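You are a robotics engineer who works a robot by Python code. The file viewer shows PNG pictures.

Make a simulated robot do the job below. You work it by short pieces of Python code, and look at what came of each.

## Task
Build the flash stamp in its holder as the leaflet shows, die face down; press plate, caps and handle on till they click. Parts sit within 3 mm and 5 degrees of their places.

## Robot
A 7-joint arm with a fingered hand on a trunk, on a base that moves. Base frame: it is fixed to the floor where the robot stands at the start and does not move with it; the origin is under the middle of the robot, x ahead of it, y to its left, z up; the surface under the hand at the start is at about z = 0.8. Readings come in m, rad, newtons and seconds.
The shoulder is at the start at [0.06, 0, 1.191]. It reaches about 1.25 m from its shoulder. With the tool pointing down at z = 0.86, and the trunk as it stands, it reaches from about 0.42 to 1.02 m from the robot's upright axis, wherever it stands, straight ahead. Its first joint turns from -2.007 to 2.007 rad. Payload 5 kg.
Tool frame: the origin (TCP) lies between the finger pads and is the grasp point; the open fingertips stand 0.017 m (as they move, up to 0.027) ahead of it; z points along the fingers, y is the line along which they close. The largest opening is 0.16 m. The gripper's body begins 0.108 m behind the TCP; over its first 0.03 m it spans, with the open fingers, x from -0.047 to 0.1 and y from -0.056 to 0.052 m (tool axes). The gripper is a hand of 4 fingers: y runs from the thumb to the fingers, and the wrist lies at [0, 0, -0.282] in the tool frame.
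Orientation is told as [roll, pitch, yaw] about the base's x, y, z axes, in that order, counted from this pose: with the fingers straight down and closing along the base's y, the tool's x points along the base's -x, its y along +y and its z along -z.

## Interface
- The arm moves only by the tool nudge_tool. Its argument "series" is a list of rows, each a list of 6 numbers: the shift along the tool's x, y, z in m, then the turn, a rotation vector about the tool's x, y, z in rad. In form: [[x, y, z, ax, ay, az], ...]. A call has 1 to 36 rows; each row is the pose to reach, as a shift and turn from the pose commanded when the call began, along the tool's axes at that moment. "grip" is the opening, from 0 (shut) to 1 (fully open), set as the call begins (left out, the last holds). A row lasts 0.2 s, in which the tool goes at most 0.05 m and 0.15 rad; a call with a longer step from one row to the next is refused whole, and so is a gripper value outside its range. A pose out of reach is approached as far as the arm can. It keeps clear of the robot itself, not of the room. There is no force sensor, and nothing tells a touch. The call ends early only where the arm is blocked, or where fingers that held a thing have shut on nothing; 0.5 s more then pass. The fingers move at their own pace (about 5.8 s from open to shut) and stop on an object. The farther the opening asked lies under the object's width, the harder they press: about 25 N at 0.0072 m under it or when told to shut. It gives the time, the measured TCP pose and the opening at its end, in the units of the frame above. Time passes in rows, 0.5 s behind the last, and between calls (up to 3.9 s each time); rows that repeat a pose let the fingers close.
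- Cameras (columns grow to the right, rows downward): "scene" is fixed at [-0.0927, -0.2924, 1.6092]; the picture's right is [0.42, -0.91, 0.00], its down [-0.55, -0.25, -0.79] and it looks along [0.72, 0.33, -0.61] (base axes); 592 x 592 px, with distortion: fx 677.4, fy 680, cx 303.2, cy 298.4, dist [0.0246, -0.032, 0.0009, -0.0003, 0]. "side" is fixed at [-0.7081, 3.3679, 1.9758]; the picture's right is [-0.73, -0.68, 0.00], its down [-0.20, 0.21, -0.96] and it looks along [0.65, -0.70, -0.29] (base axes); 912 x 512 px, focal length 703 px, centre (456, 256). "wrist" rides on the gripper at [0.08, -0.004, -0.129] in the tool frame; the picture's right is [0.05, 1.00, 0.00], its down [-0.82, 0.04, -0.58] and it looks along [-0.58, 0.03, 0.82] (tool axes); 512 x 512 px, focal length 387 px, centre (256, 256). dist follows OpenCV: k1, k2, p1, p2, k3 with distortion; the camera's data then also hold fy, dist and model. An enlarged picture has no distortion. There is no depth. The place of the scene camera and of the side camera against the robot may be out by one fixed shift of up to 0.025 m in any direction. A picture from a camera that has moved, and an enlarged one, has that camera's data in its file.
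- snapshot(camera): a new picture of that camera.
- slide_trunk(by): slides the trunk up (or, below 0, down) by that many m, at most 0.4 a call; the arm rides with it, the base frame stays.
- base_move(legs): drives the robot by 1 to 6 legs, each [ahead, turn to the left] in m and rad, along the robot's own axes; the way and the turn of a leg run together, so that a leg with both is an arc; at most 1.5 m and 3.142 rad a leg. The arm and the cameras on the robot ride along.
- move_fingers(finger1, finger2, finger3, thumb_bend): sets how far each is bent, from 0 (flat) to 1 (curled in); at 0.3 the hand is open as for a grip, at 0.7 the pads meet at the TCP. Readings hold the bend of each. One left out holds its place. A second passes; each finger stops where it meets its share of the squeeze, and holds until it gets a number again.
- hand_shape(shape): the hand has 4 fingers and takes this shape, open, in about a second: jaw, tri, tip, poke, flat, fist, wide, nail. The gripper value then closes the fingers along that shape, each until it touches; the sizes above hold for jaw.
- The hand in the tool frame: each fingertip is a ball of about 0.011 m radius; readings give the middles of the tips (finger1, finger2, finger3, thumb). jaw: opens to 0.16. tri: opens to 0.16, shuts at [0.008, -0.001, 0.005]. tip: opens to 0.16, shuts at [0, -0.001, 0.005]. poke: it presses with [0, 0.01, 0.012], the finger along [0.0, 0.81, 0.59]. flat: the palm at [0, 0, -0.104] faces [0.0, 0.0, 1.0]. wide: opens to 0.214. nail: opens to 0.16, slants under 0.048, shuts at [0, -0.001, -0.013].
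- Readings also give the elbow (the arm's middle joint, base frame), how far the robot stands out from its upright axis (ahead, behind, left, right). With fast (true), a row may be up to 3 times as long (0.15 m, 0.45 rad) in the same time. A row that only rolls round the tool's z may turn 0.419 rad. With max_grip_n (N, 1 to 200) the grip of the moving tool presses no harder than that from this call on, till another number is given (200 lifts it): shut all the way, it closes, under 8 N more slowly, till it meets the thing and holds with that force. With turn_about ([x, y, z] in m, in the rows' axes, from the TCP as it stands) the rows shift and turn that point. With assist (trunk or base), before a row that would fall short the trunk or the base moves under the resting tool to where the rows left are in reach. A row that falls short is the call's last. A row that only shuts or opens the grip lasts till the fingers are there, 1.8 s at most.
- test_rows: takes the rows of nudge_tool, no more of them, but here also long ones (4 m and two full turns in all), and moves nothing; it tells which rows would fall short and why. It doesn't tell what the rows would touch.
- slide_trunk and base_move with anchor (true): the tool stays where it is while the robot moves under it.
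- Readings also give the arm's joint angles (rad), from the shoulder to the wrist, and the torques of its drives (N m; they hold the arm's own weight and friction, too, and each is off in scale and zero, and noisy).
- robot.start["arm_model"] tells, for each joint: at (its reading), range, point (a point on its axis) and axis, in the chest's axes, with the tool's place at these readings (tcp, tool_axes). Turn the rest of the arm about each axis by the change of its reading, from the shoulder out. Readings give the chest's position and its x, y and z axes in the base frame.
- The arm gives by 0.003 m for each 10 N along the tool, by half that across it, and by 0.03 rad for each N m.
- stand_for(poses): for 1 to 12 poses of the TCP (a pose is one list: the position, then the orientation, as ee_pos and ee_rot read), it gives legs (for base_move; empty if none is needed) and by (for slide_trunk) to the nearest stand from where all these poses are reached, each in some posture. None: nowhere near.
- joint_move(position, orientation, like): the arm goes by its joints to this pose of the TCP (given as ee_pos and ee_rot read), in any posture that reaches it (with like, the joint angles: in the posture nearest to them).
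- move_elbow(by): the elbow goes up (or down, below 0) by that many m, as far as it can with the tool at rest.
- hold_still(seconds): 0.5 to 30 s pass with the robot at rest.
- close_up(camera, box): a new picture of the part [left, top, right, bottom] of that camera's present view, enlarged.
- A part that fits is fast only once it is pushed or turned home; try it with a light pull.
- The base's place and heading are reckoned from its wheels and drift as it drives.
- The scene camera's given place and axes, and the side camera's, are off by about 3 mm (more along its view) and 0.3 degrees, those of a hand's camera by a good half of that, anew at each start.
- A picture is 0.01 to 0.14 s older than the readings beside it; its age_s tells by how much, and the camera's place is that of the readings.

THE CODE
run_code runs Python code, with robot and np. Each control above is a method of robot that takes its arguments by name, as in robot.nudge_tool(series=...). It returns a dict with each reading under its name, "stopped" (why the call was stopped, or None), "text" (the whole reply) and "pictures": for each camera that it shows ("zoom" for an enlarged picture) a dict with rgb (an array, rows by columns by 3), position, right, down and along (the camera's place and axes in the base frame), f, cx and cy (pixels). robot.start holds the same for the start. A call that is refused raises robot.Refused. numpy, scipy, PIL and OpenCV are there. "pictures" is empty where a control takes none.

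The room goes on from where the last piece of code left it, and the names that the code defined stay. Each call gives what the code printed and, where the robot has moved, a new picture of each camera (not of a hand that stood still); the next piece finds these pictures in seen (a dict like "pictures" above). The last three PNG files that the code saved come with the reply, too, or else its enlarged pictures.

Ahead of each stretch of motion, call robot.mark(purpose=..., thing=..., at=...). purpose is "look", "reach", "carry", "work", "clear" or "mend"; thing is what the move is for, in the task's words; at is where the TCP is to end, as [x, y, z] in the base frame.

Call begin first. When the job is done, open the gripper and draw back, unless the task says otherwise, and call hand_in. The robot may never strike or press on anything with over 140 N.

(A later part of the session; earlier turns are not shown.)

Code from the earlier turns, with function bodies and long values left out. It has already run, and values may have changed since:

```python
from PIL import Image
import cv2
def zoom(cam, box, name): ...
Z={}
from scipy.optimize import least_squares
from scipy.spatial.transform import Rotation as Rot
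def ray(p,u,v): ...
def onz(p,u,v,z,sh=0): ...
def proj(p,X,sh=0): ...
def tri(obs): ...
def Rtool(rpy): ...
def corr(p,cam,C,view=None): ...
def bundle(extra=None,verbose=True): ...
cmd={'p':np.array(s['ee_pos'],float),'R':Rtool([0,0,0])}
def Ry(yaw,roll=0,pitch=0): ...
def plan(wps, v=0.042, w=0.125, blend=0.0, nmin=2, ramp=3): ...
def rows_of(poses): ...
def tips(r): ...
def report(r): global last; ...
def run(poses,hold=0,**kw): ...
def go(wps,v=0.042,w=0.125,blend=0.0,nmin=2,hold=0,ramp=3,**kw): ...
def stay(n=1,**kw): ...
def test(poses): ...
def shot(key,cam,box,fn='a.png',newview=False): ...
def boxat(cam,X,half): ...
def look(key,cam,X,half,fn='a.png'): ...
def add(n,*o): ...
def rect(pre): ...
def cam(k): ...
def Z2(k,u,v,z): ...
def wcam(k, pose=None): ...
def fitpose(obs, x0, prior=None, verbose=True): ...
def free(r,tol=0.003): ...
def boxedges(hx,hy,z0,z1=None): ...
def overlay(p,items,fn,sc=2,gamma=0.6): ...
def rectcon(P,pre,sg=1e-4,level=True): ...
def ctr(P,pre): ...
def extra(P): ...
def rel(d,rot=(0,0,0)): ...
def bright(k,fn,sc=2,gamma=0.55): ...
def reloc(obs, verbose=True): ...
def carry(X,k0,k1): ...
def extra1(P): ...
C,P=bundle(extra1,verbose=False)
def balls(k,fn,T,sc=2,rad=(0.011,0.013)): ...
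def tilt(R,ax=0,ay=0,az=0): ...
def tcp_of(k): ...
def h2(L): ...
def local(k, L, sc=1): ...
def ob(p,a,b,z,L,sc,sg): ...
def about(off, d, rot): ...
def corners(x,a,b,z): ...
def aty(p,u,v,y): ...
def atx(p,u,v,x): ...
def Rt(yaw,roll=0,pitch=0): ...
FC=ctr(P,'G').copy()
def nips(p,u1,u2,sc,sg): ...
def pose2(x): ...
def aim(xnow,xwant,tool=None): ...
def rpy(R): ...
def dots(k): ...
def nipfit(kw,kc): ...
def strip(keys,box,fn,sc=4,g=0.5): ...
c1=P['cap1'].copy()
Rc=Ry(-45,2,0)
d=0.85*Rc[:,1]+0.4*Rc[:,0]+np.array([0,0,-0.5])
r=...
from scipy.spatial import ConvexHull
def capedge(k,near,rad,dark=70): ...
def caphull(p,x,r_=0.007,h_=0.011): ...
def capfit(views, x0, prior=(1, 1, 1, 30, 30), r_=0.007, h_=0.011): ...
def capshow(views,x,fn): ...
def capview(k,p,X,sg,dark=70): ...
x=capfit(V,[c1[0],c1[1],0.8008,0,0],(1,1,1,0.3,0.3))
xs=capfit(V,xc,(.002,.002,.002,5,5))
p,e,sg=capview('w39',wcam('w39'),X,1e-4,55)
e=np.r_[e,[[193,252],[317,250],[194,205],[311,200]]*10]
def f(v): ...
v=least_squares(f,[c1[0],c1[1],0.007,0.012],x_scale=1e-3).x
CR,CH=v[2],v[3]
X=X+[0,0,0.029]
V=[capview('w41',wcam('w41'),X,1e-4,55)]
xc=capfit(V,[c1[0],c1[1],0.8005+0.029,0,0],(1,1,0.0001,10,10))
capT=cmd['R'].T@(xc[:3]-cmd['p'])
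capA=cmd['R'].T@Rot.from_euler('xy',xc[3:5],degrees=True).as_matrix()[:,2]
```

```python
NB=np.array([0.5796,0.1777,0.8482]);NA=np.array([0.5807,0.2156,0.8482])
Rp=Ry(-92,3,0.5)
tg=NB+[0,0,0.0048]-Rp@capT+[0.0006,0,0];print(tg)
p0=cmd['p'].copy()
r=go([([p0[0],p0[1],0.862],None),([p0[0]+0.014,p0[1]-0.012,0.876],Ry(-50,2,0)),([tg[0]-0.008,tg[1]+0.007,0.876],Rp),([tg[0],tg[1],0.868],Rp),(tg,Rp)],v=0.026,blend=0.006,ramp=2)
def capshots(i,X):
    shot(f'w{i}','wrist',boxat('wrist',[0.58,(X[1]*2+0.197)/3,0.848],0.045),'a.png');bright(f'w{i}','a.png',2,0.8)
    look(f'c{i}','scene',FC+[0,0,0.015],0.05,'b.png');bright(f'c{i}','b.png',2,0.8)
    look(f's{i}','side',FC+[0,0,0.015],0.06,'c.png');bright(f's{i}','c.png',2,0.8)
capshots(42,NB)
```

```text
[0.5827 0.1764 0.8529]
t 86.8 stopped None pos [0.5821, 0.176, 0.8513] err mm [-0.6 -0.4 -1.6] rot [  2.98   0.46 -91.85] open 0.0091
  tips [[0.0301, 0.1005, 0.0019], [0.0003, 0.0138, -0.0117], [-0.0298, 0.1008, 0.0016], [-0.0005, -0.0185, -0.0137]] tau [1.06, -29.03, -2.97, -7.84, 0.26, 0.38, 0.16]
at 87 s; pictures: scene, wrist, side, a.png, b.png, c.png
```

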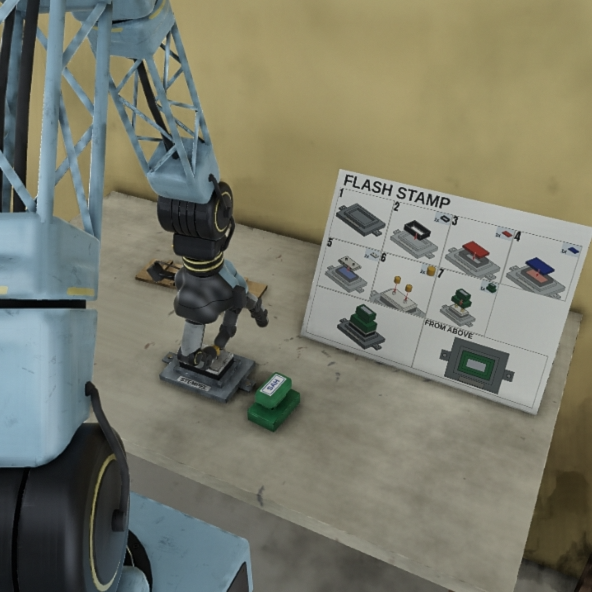

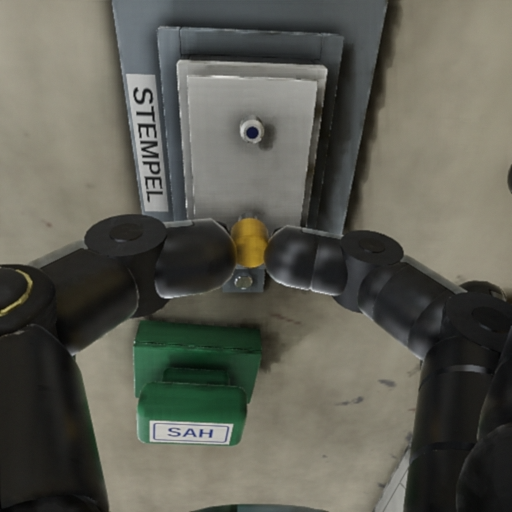

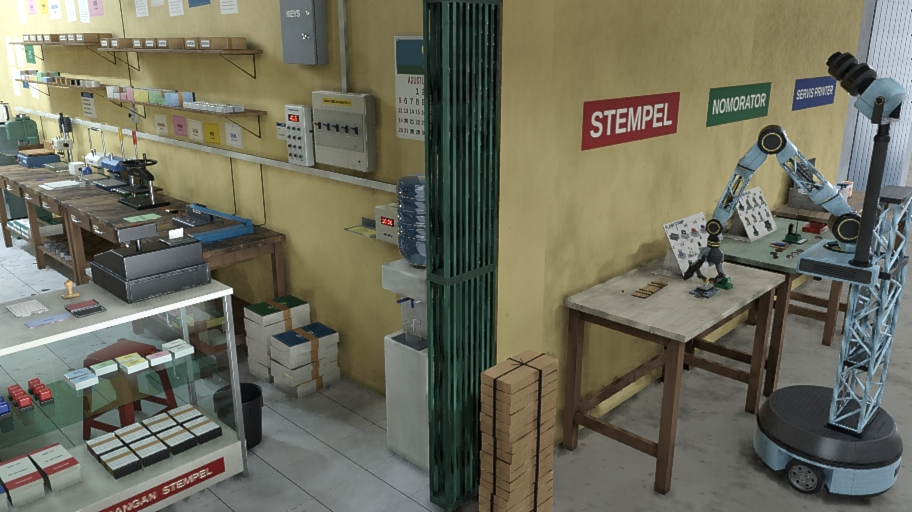

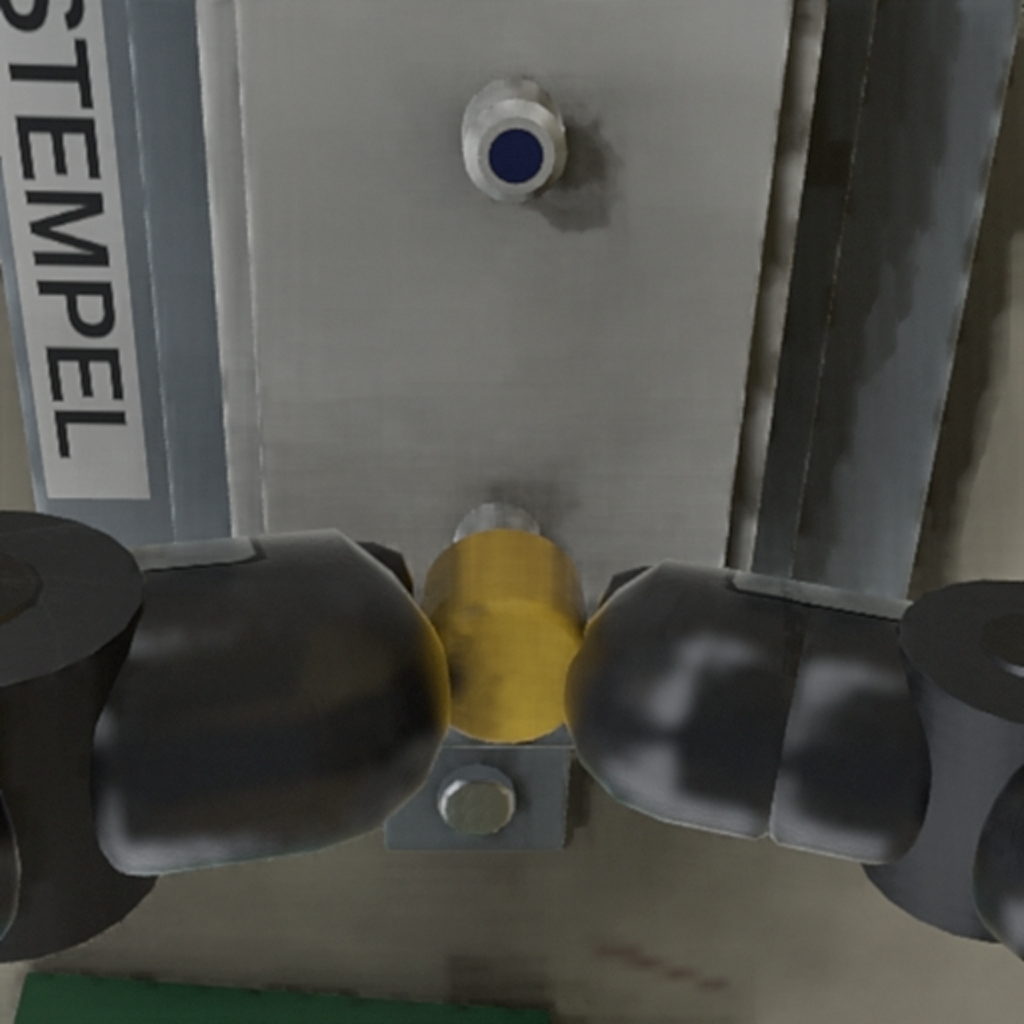

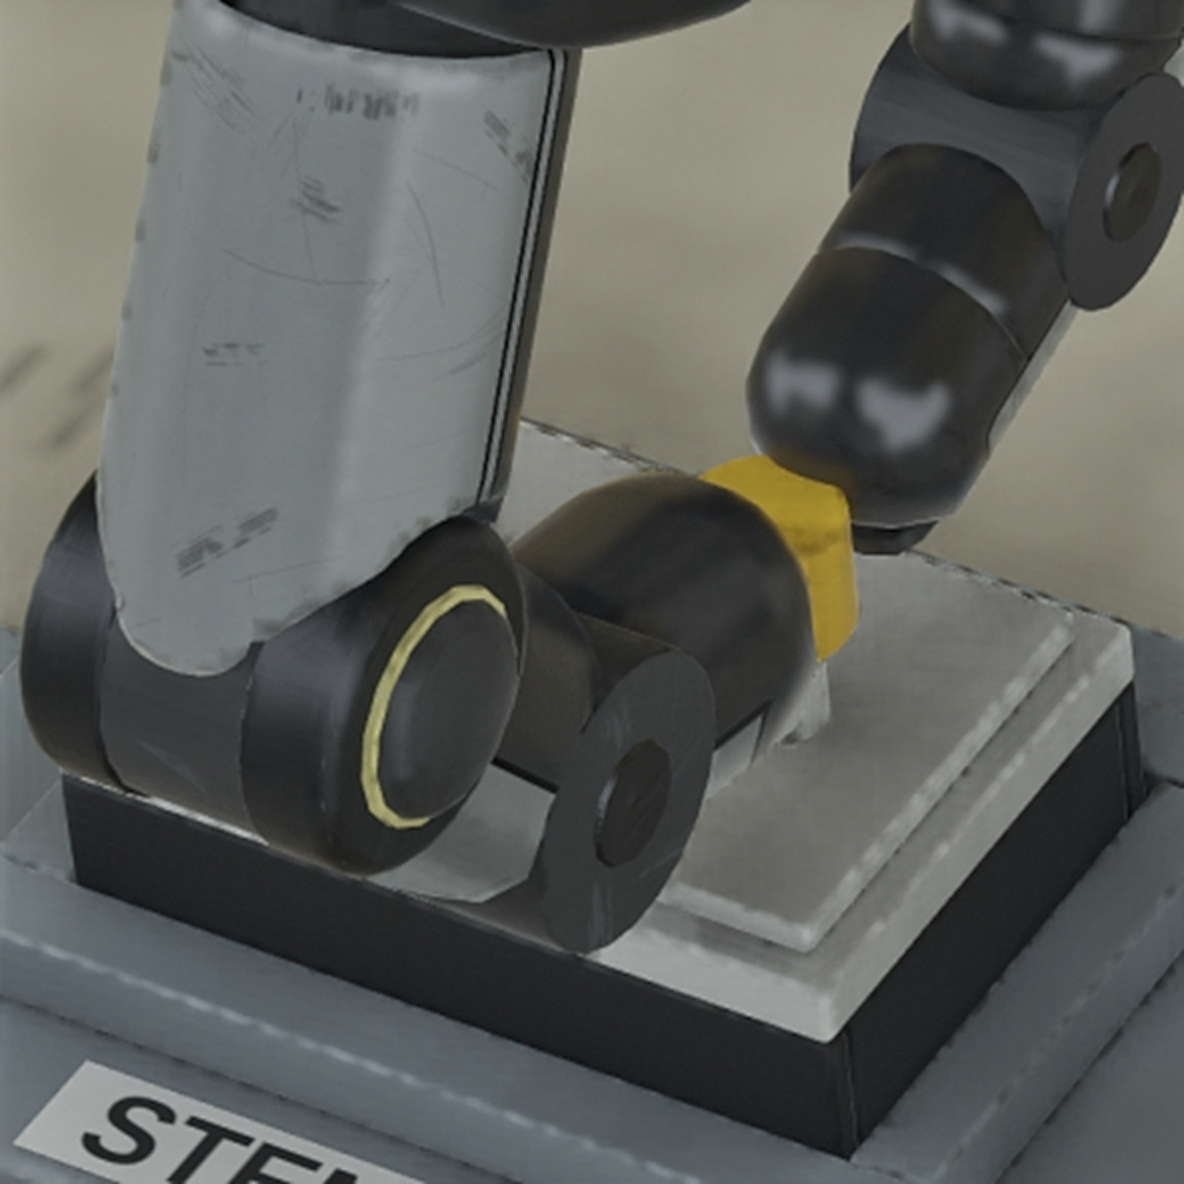

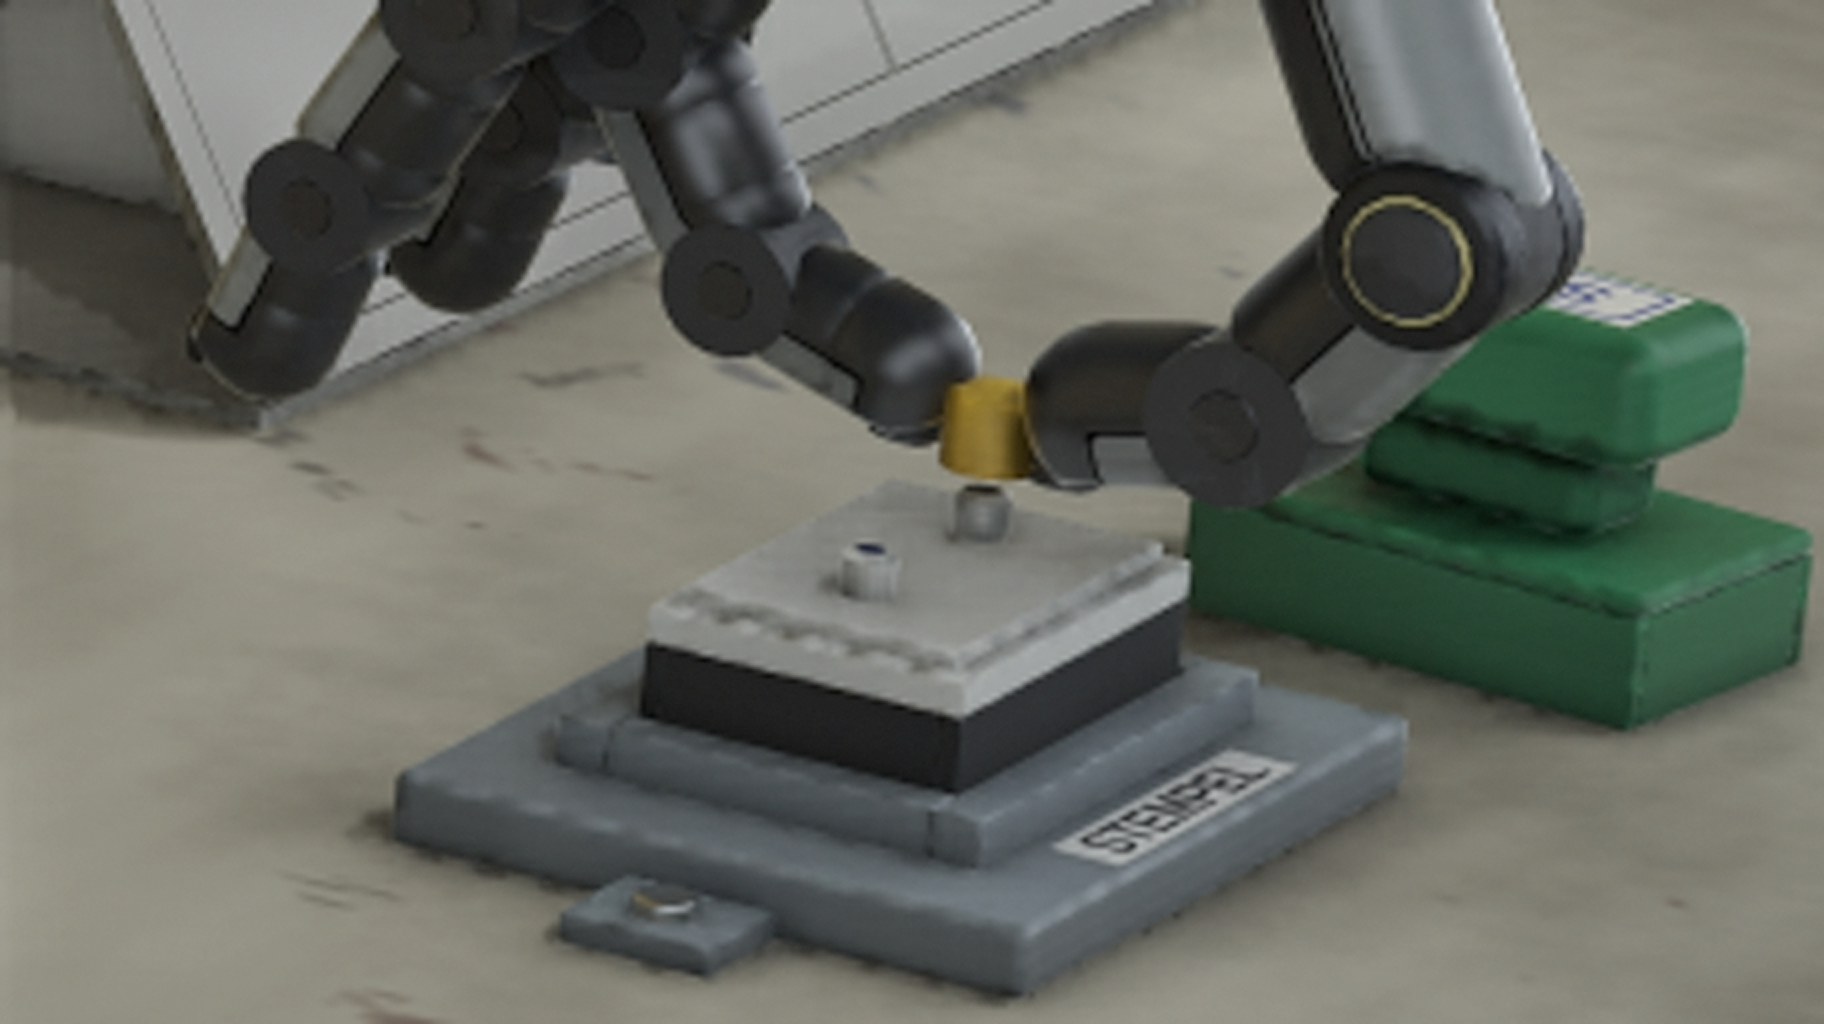

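```python
P['NA']=NA;P['NB']=NB
reloc(h2([('w42','NA',516,156),('w42','lab_nm',47,498),('w42','lab_fm',150,499),('w42','boltR',476,805),('w42','hdb_np',27,974)]))
w=cam('w42');c_=local('c42',[('lab_np',13,1143),('lab_fp',87,1061)],2);s_=local('s42',[('NA',871,549),('NB',985,489)],2)
print('port foot in wrist',proj(w,NB+[0,0.004,-0.0072])*2,proj(w,NB+[0,0,-0.0072])*2)
X=NB+[0,0,0.010]
V=[capview('w42',w,X,1e-4,55),capview('c42',c_,X,2e-4,70),capview('s42',s_,X,3e-4,60)]
x=capfit(V,[*(NB+[0,0,0.004]),0,0],(1,1,1,4,4));capshow(V,x,'a.png');print('offset mm',(x[:3]-NB)*1000)
t,R=tcp_of('w42');print('by hand model',(t+R@capT-NB)*1000)
```

```text
reloc [ 0.001   0.0004  0.0007  0.0004 -0.0006 -0.0026] [ 0.3  0.1  0.4  0.1 -0.4 -0.   1.4  0.9 -2.1 -1.2]
c42 px off [[0.1, 0.7], [0.1, 1.0]]
s42 px off [[0.9, 0.2], [-0.2, -0.2]]
port foot in wrist [497.0941 499.7565] [496.8927 537.5578]
cap [0.5792 0.1778 0.852  0.9966 6.3943] cost 7.8
offset mm [-0.4472  0.1072  3.7669]
by hand model [-0.0329  0.2165  4.1719]
at 87 s; pictures: a.png
```

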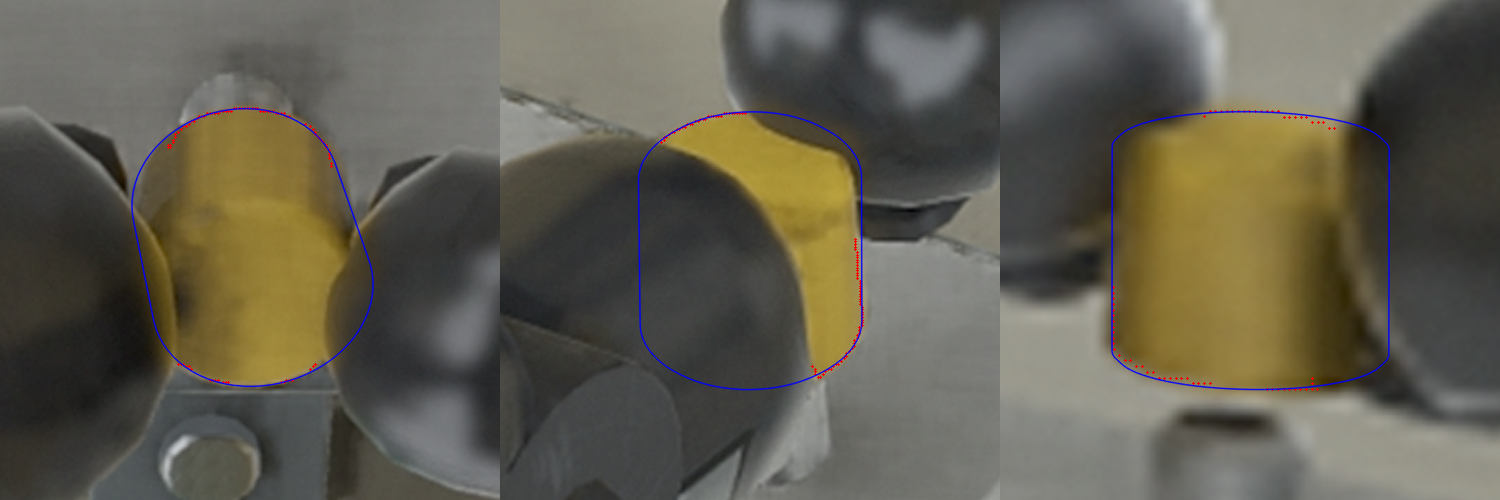

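```python
r=go([rel([-0.1,-0.15,-9.6])],v=0.0022,ramp=1)
capshots(43,NB)
```

```text
t 88.1 stopped None pos [0.5815, 0.1763, 0.8415] err mm [-1.1  0.1 -1.8] rot [  3.04   0.52 -91.9 ] open 0.0091
  tips [[0.0301, 0.1005, 0.0019], [0.0003, 0.0138, -0.0117], [-0.0298, 0.1008, 0.0016], [-0.0005, -0.0185, -0.0137]] tau [1.85, -28.71, -2.35, -7.91, 0.33, 0.28, 0.13]
at 88 s; pictures: scene, wrist, side, a.png, b.png, c.png
```

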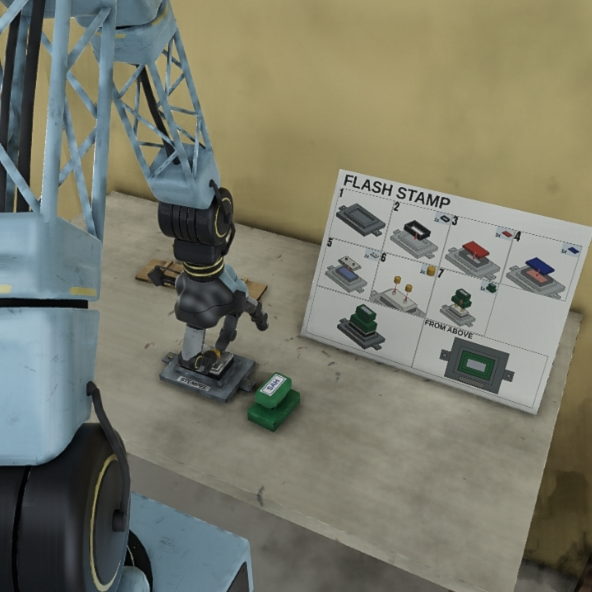

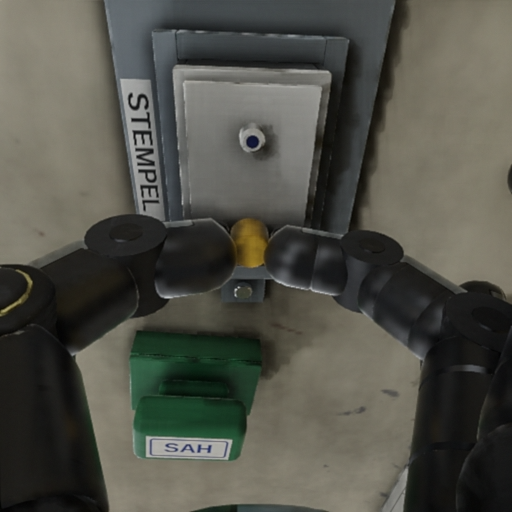

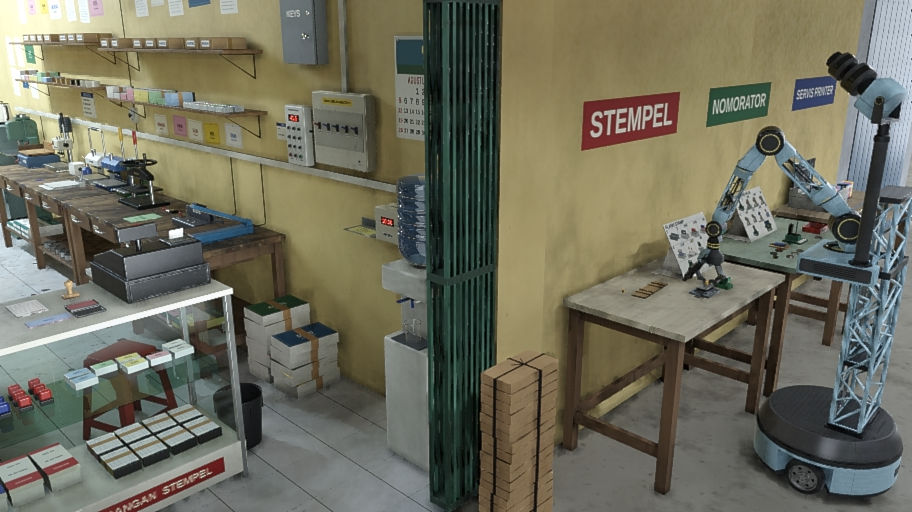

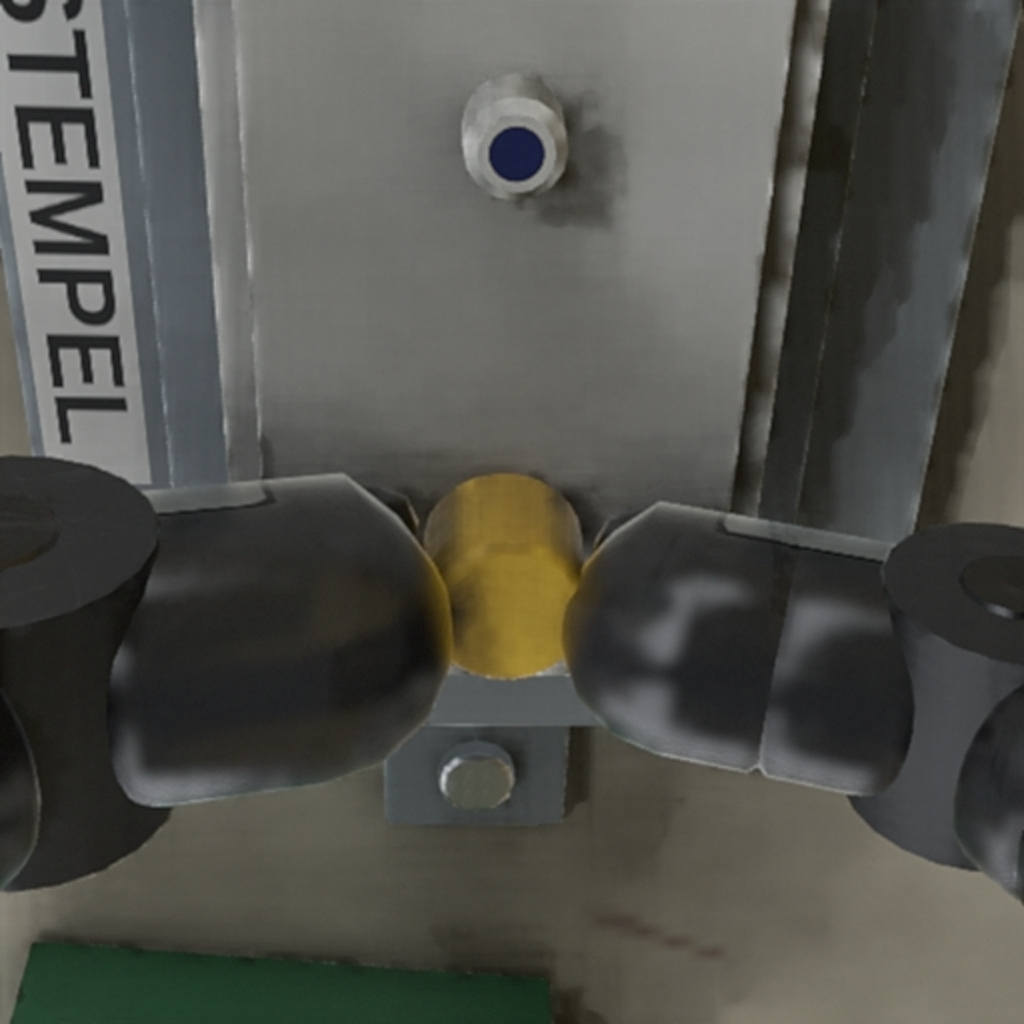

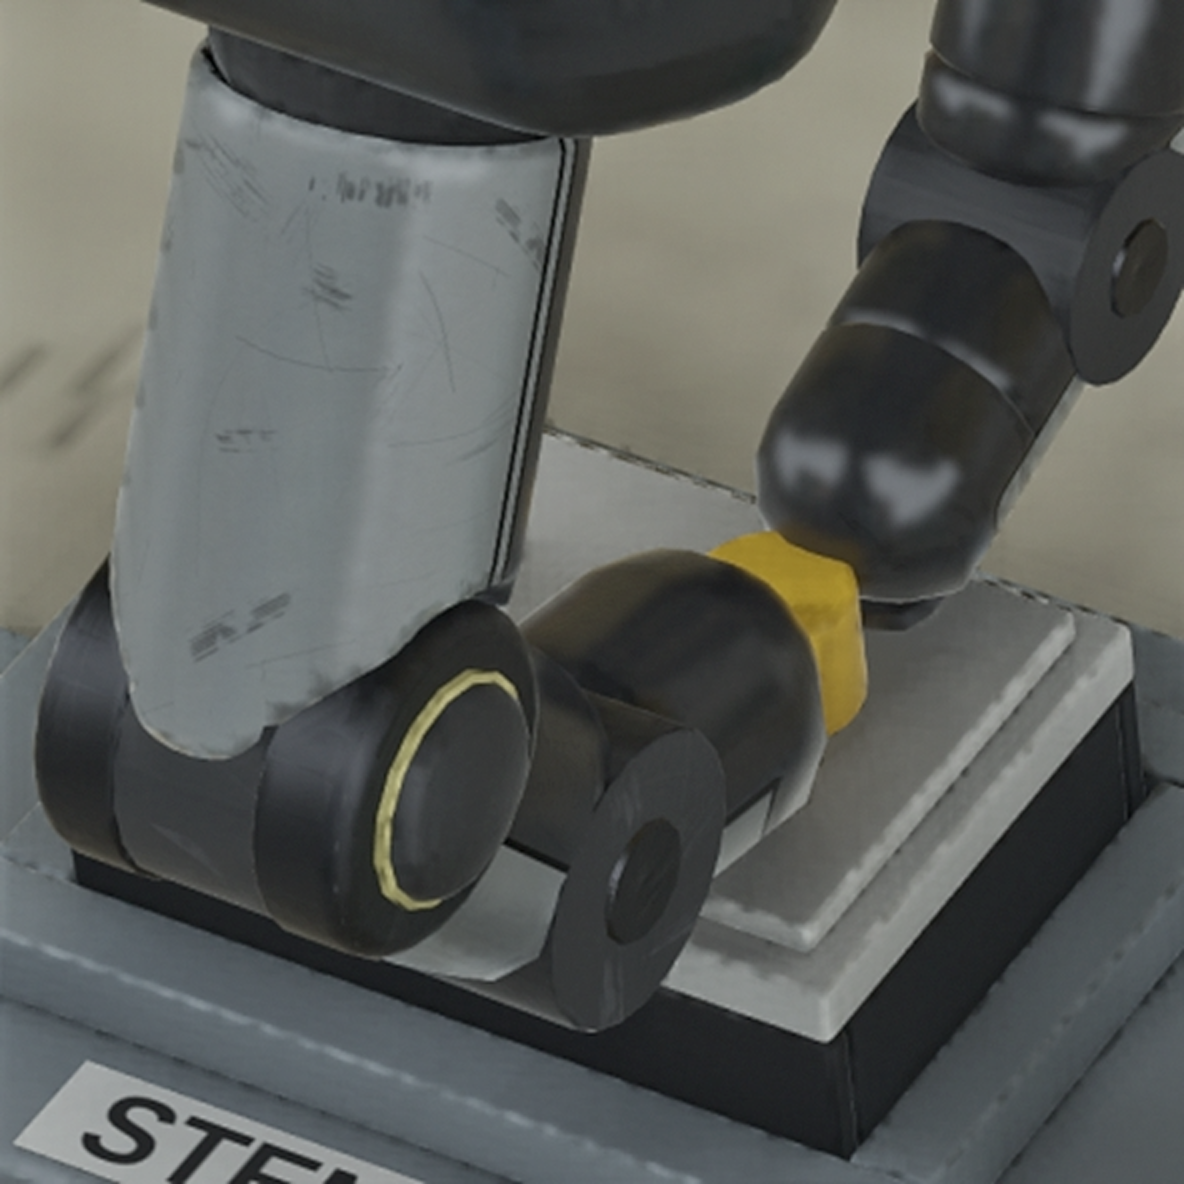

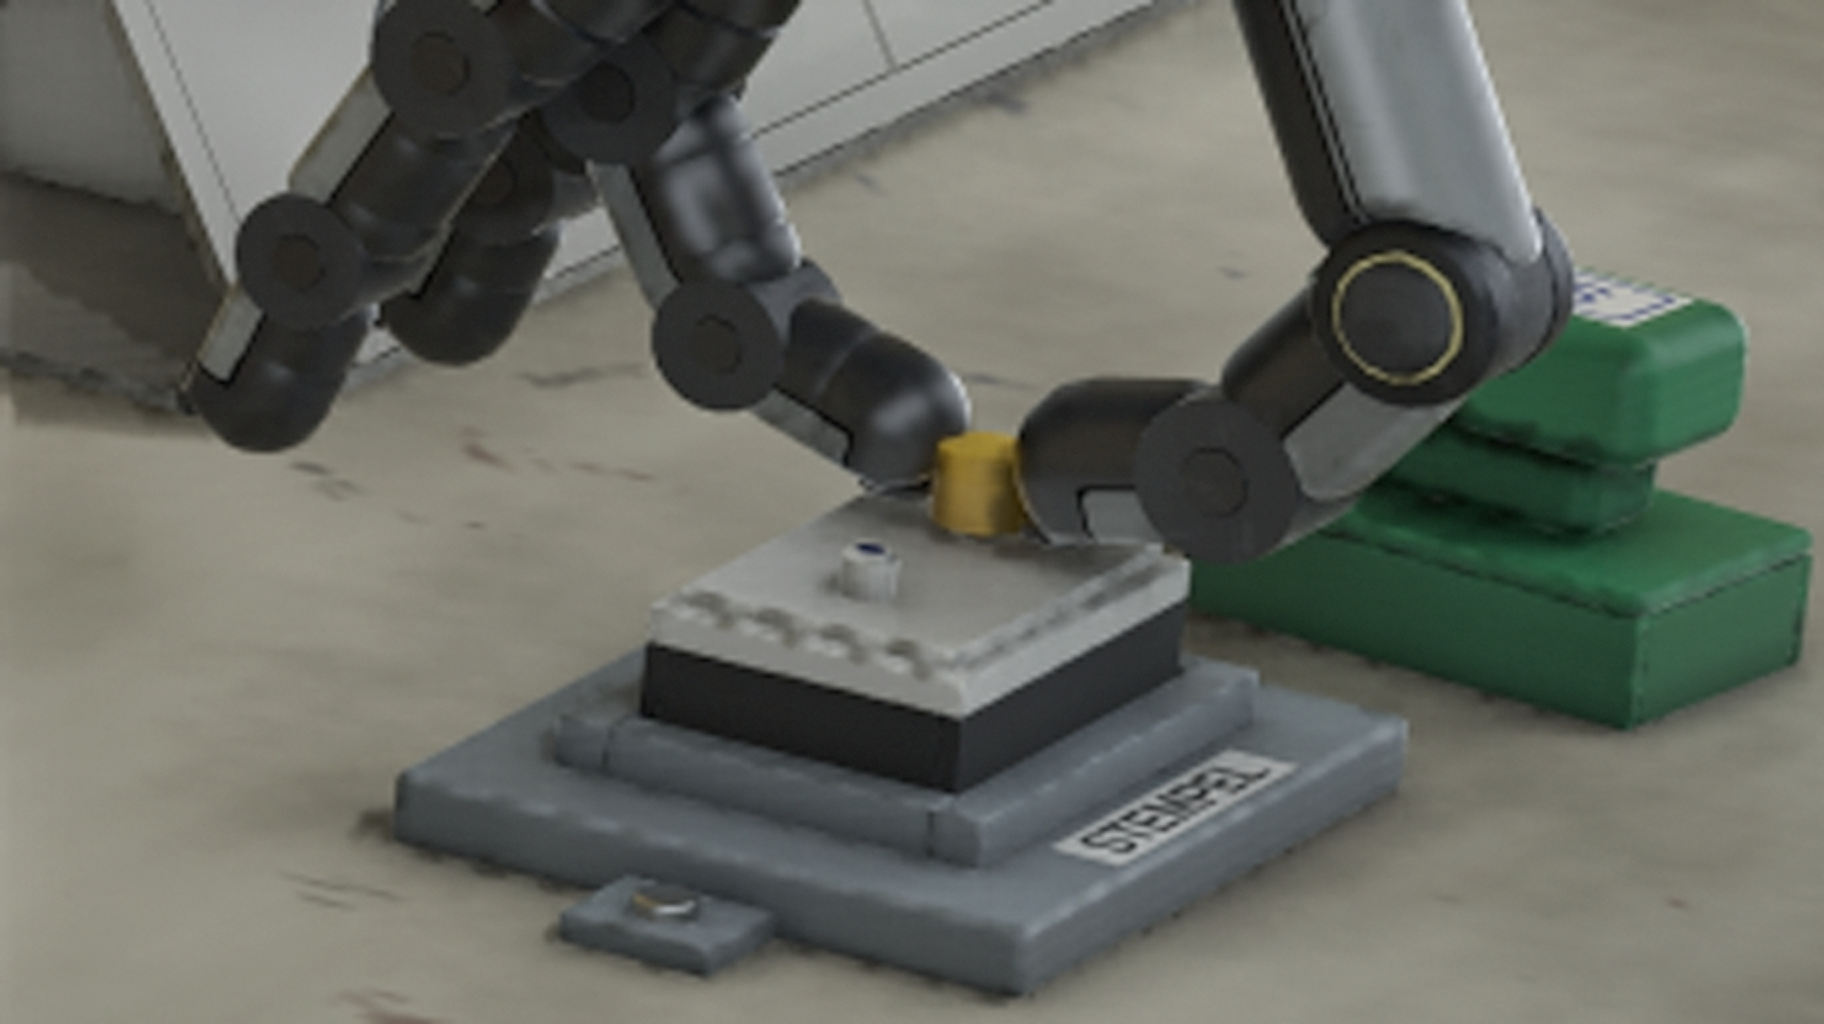

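```python
def overcap(N_):
    robot.mark(purpose='work',thing='cap',at=[float(N_[0]+0.0015),float(N_[1]-0.0004),0.845])
    r=run([rel([0,0,0]),rel([0,0,1]),rel([0,0,6]),rel([0,0,12]),rel([0,0,15.5])],grip=0.125)
    r=go([([N_[0]+0.0012,N_[1]-0.0003,0.8572],Ry(-92,0.5,0))],v=0.01,nmin=4,grip=0.01)
    return r
r=overcap(NB)
capshots(44,NB)
```

```text
t 90.3 stopped None pos [0.5807, 0.1759, 0.8585] err mm [-1.9 -0.3 -0.3] rot [  3.04   0.52 -91.9 ] open 0.0189
  tips [[0.0302, 0.1242, -0.013], [-0.0001, 0.02, -0.0109], [-0.0299, 0.1243, -0.0139], [-0.0004, -0.0225, -0.0134]] tau [2.01, -27.46, -2.48, -8.64, 0.22, 0.34, 0.19]
t 91.6 stopped None pos [0.5804, 0.177, 0.8565] err mm [-0.4 -0.4 -0.7] rot [  0.63  -0.11 -91.9 ] open 0.0
  tips [[0.0302, 0.1242, -0.013], [0.0005, 0.0084, -0.0113], [-0.0299, 0.1243, -0.0139], [-0.0005, -0.0119, -0.0125]] tau [1.3, -28.65, -3.04, -8.19, 0.37, 0.34, 0.13]
at 92 s; pictures: scene, wrist, side, a.png, b.png, c.png
```

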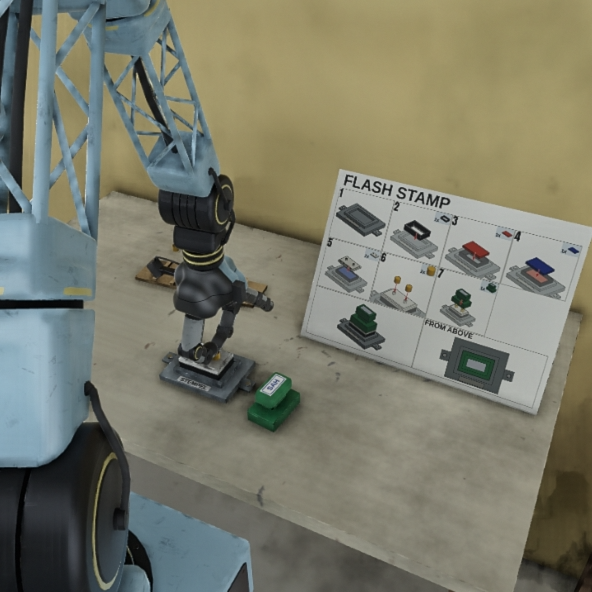

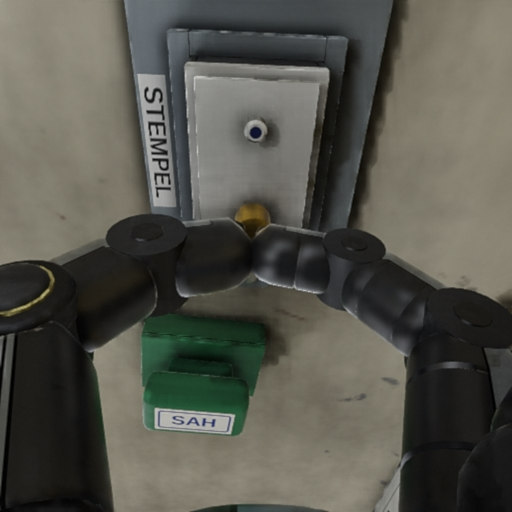

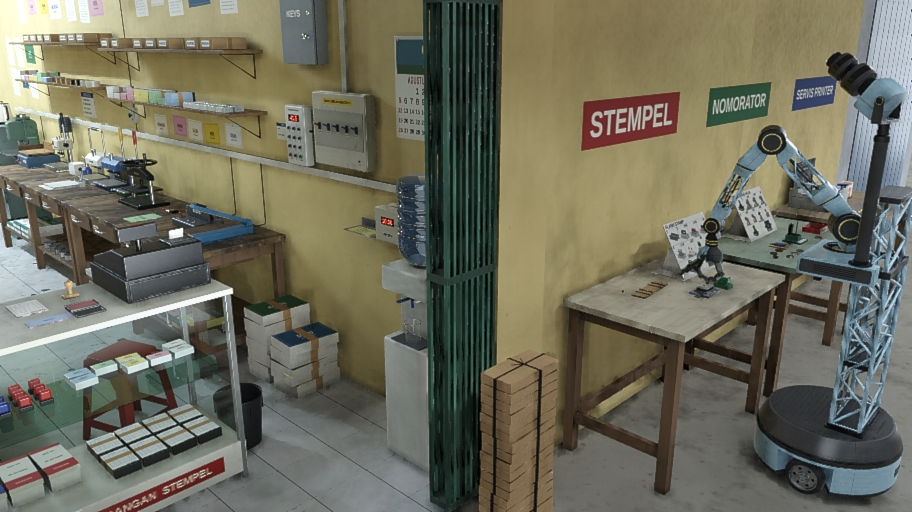

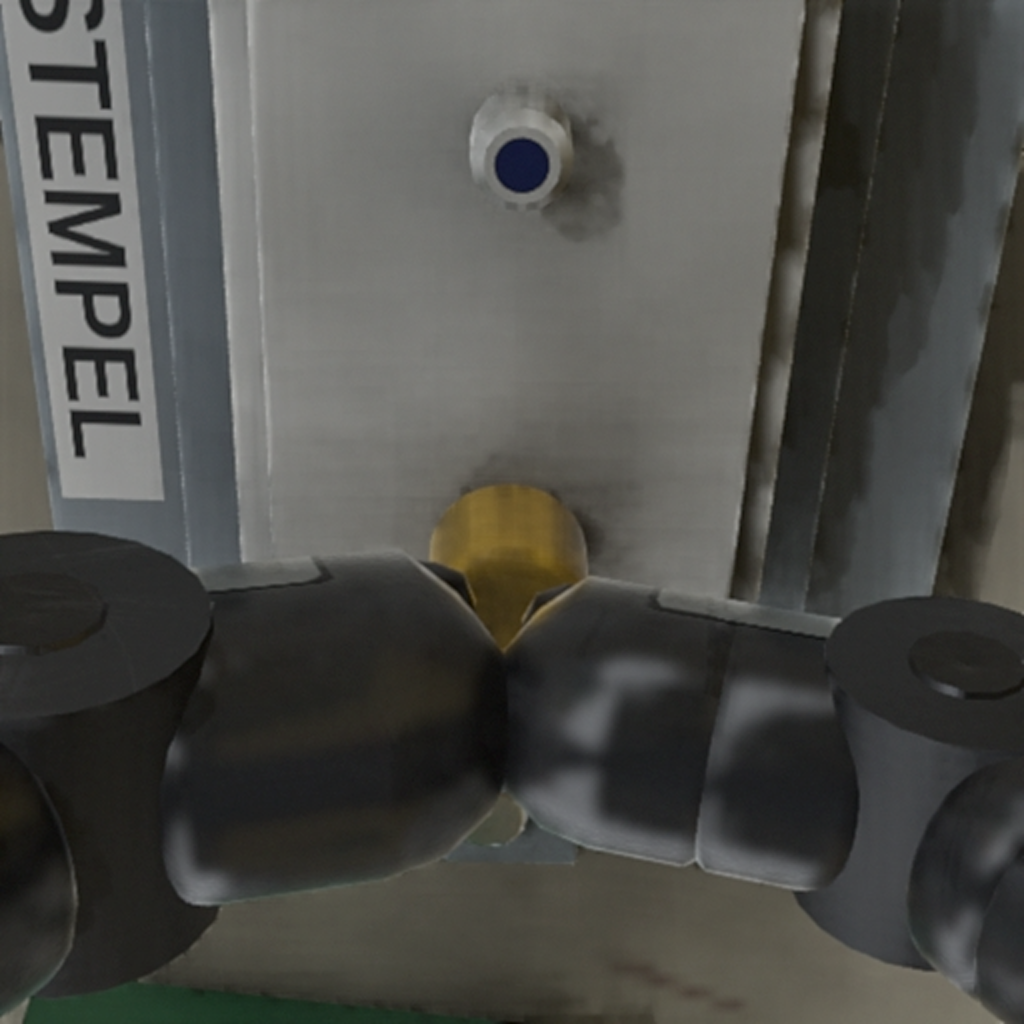

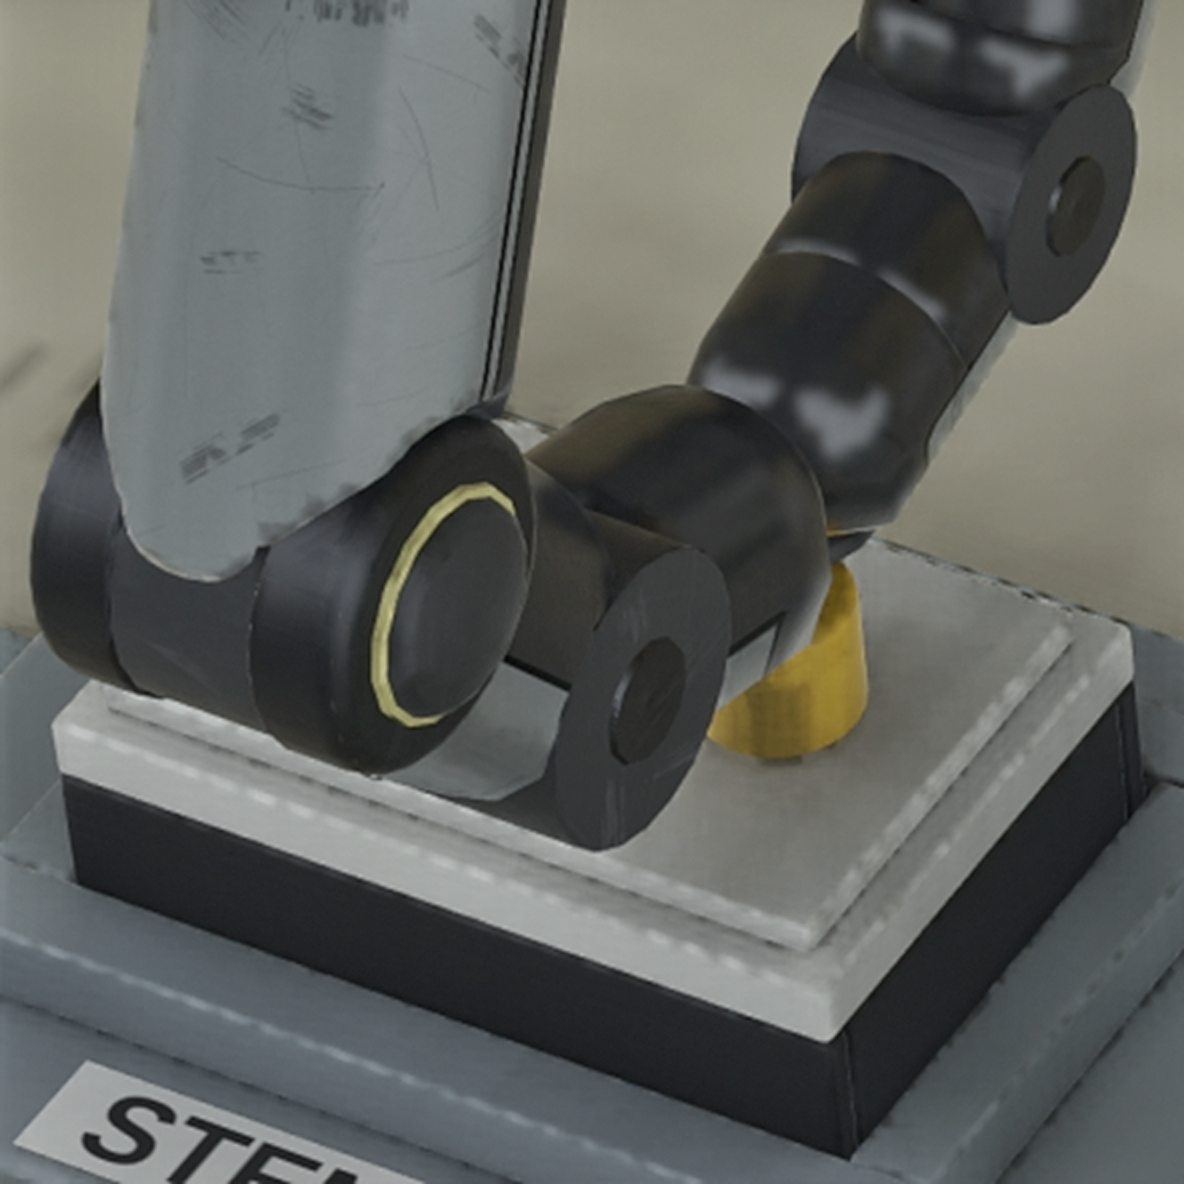

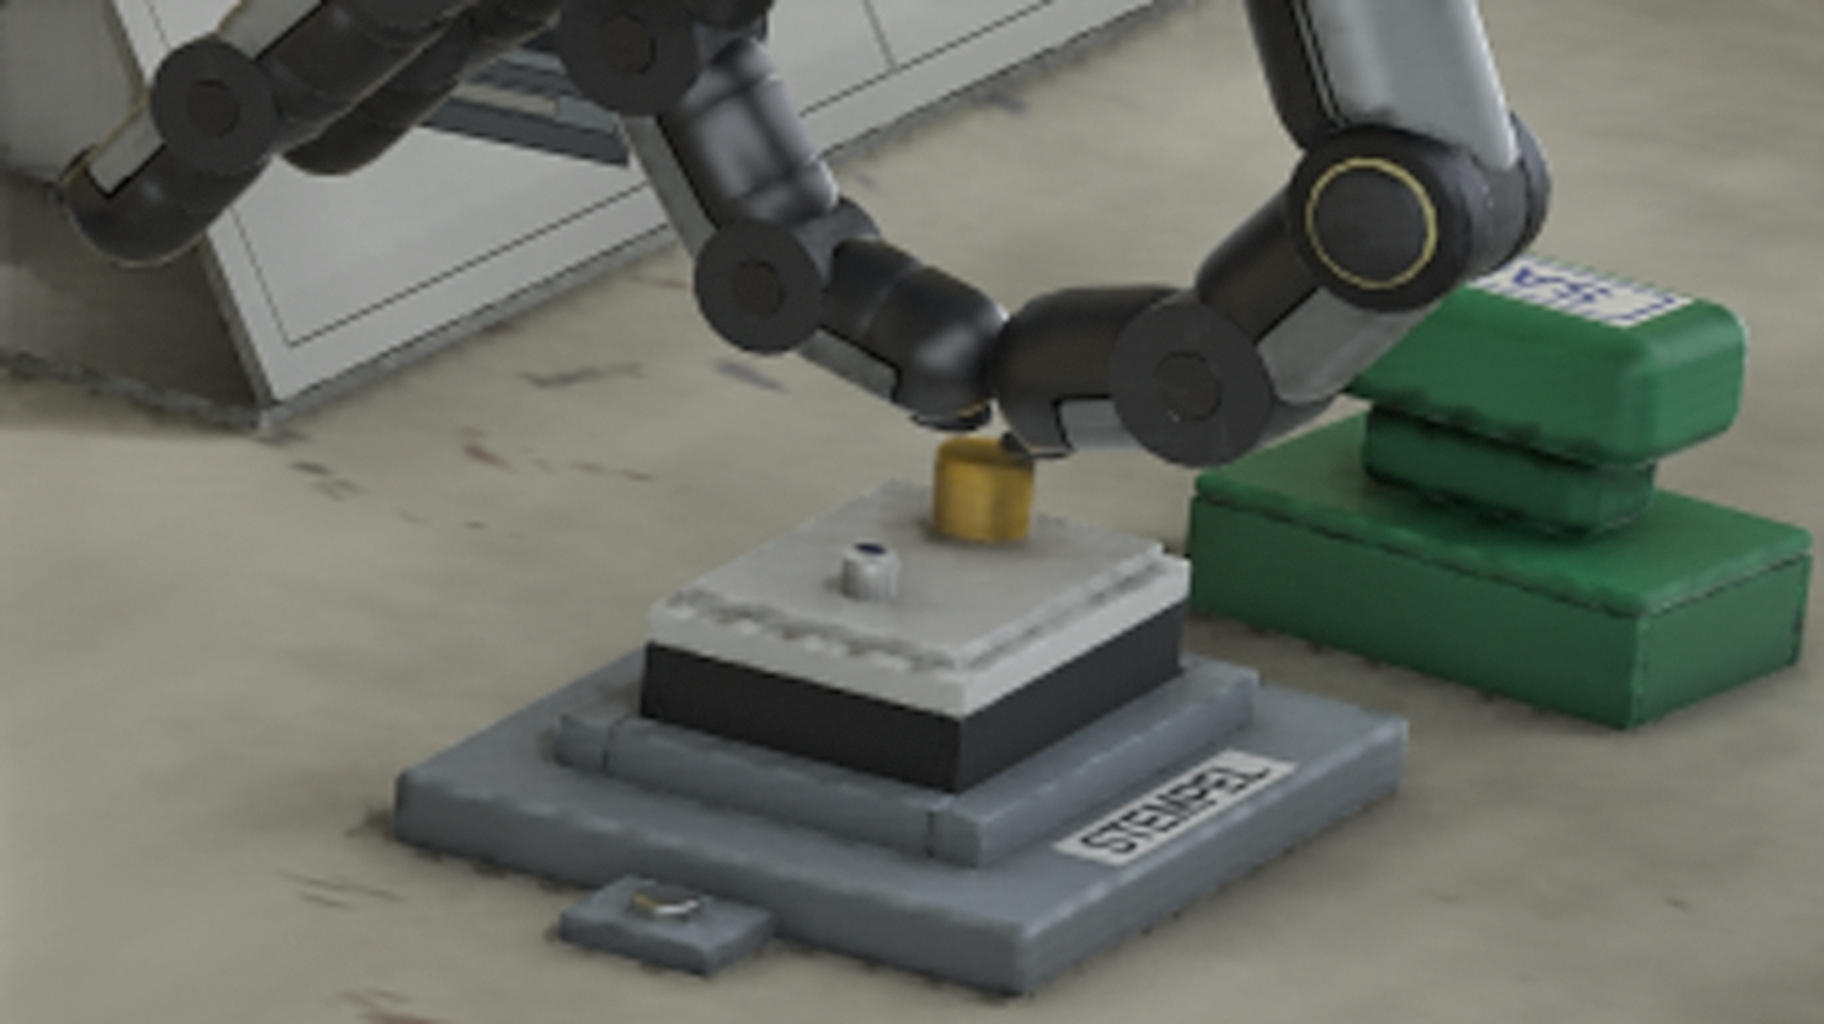

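```python
r=go([rel([0.7,0,-1.5]),rel([0.7,0,-15])],v=0.0025,ramp=1)
capshots(45,NB)
strip(['c44','c45'],[340,260,460,400],'a.png',5,0.8)
```

```text
t 93.2 stopped None pos [0.5802, 0.1782, 0.8486] err mm [-1.3  0.8  6.4] rot [  0.92  -0.06 -91.9 ] open 0.0
  tips [[0.0296, 0.0995, 0.0021], [0.0004, 0.0075, -0.0129], [-0.0292, 0.1013, 0.0021], [-0.0001, -0.012, -0.0153]] tau [2.28, -17.7, -1.59, -4.7, 0.35, 0.34, 0.14]
at 93 s; pictures: scene, wrist, side, b.png, c.png, a.png
```

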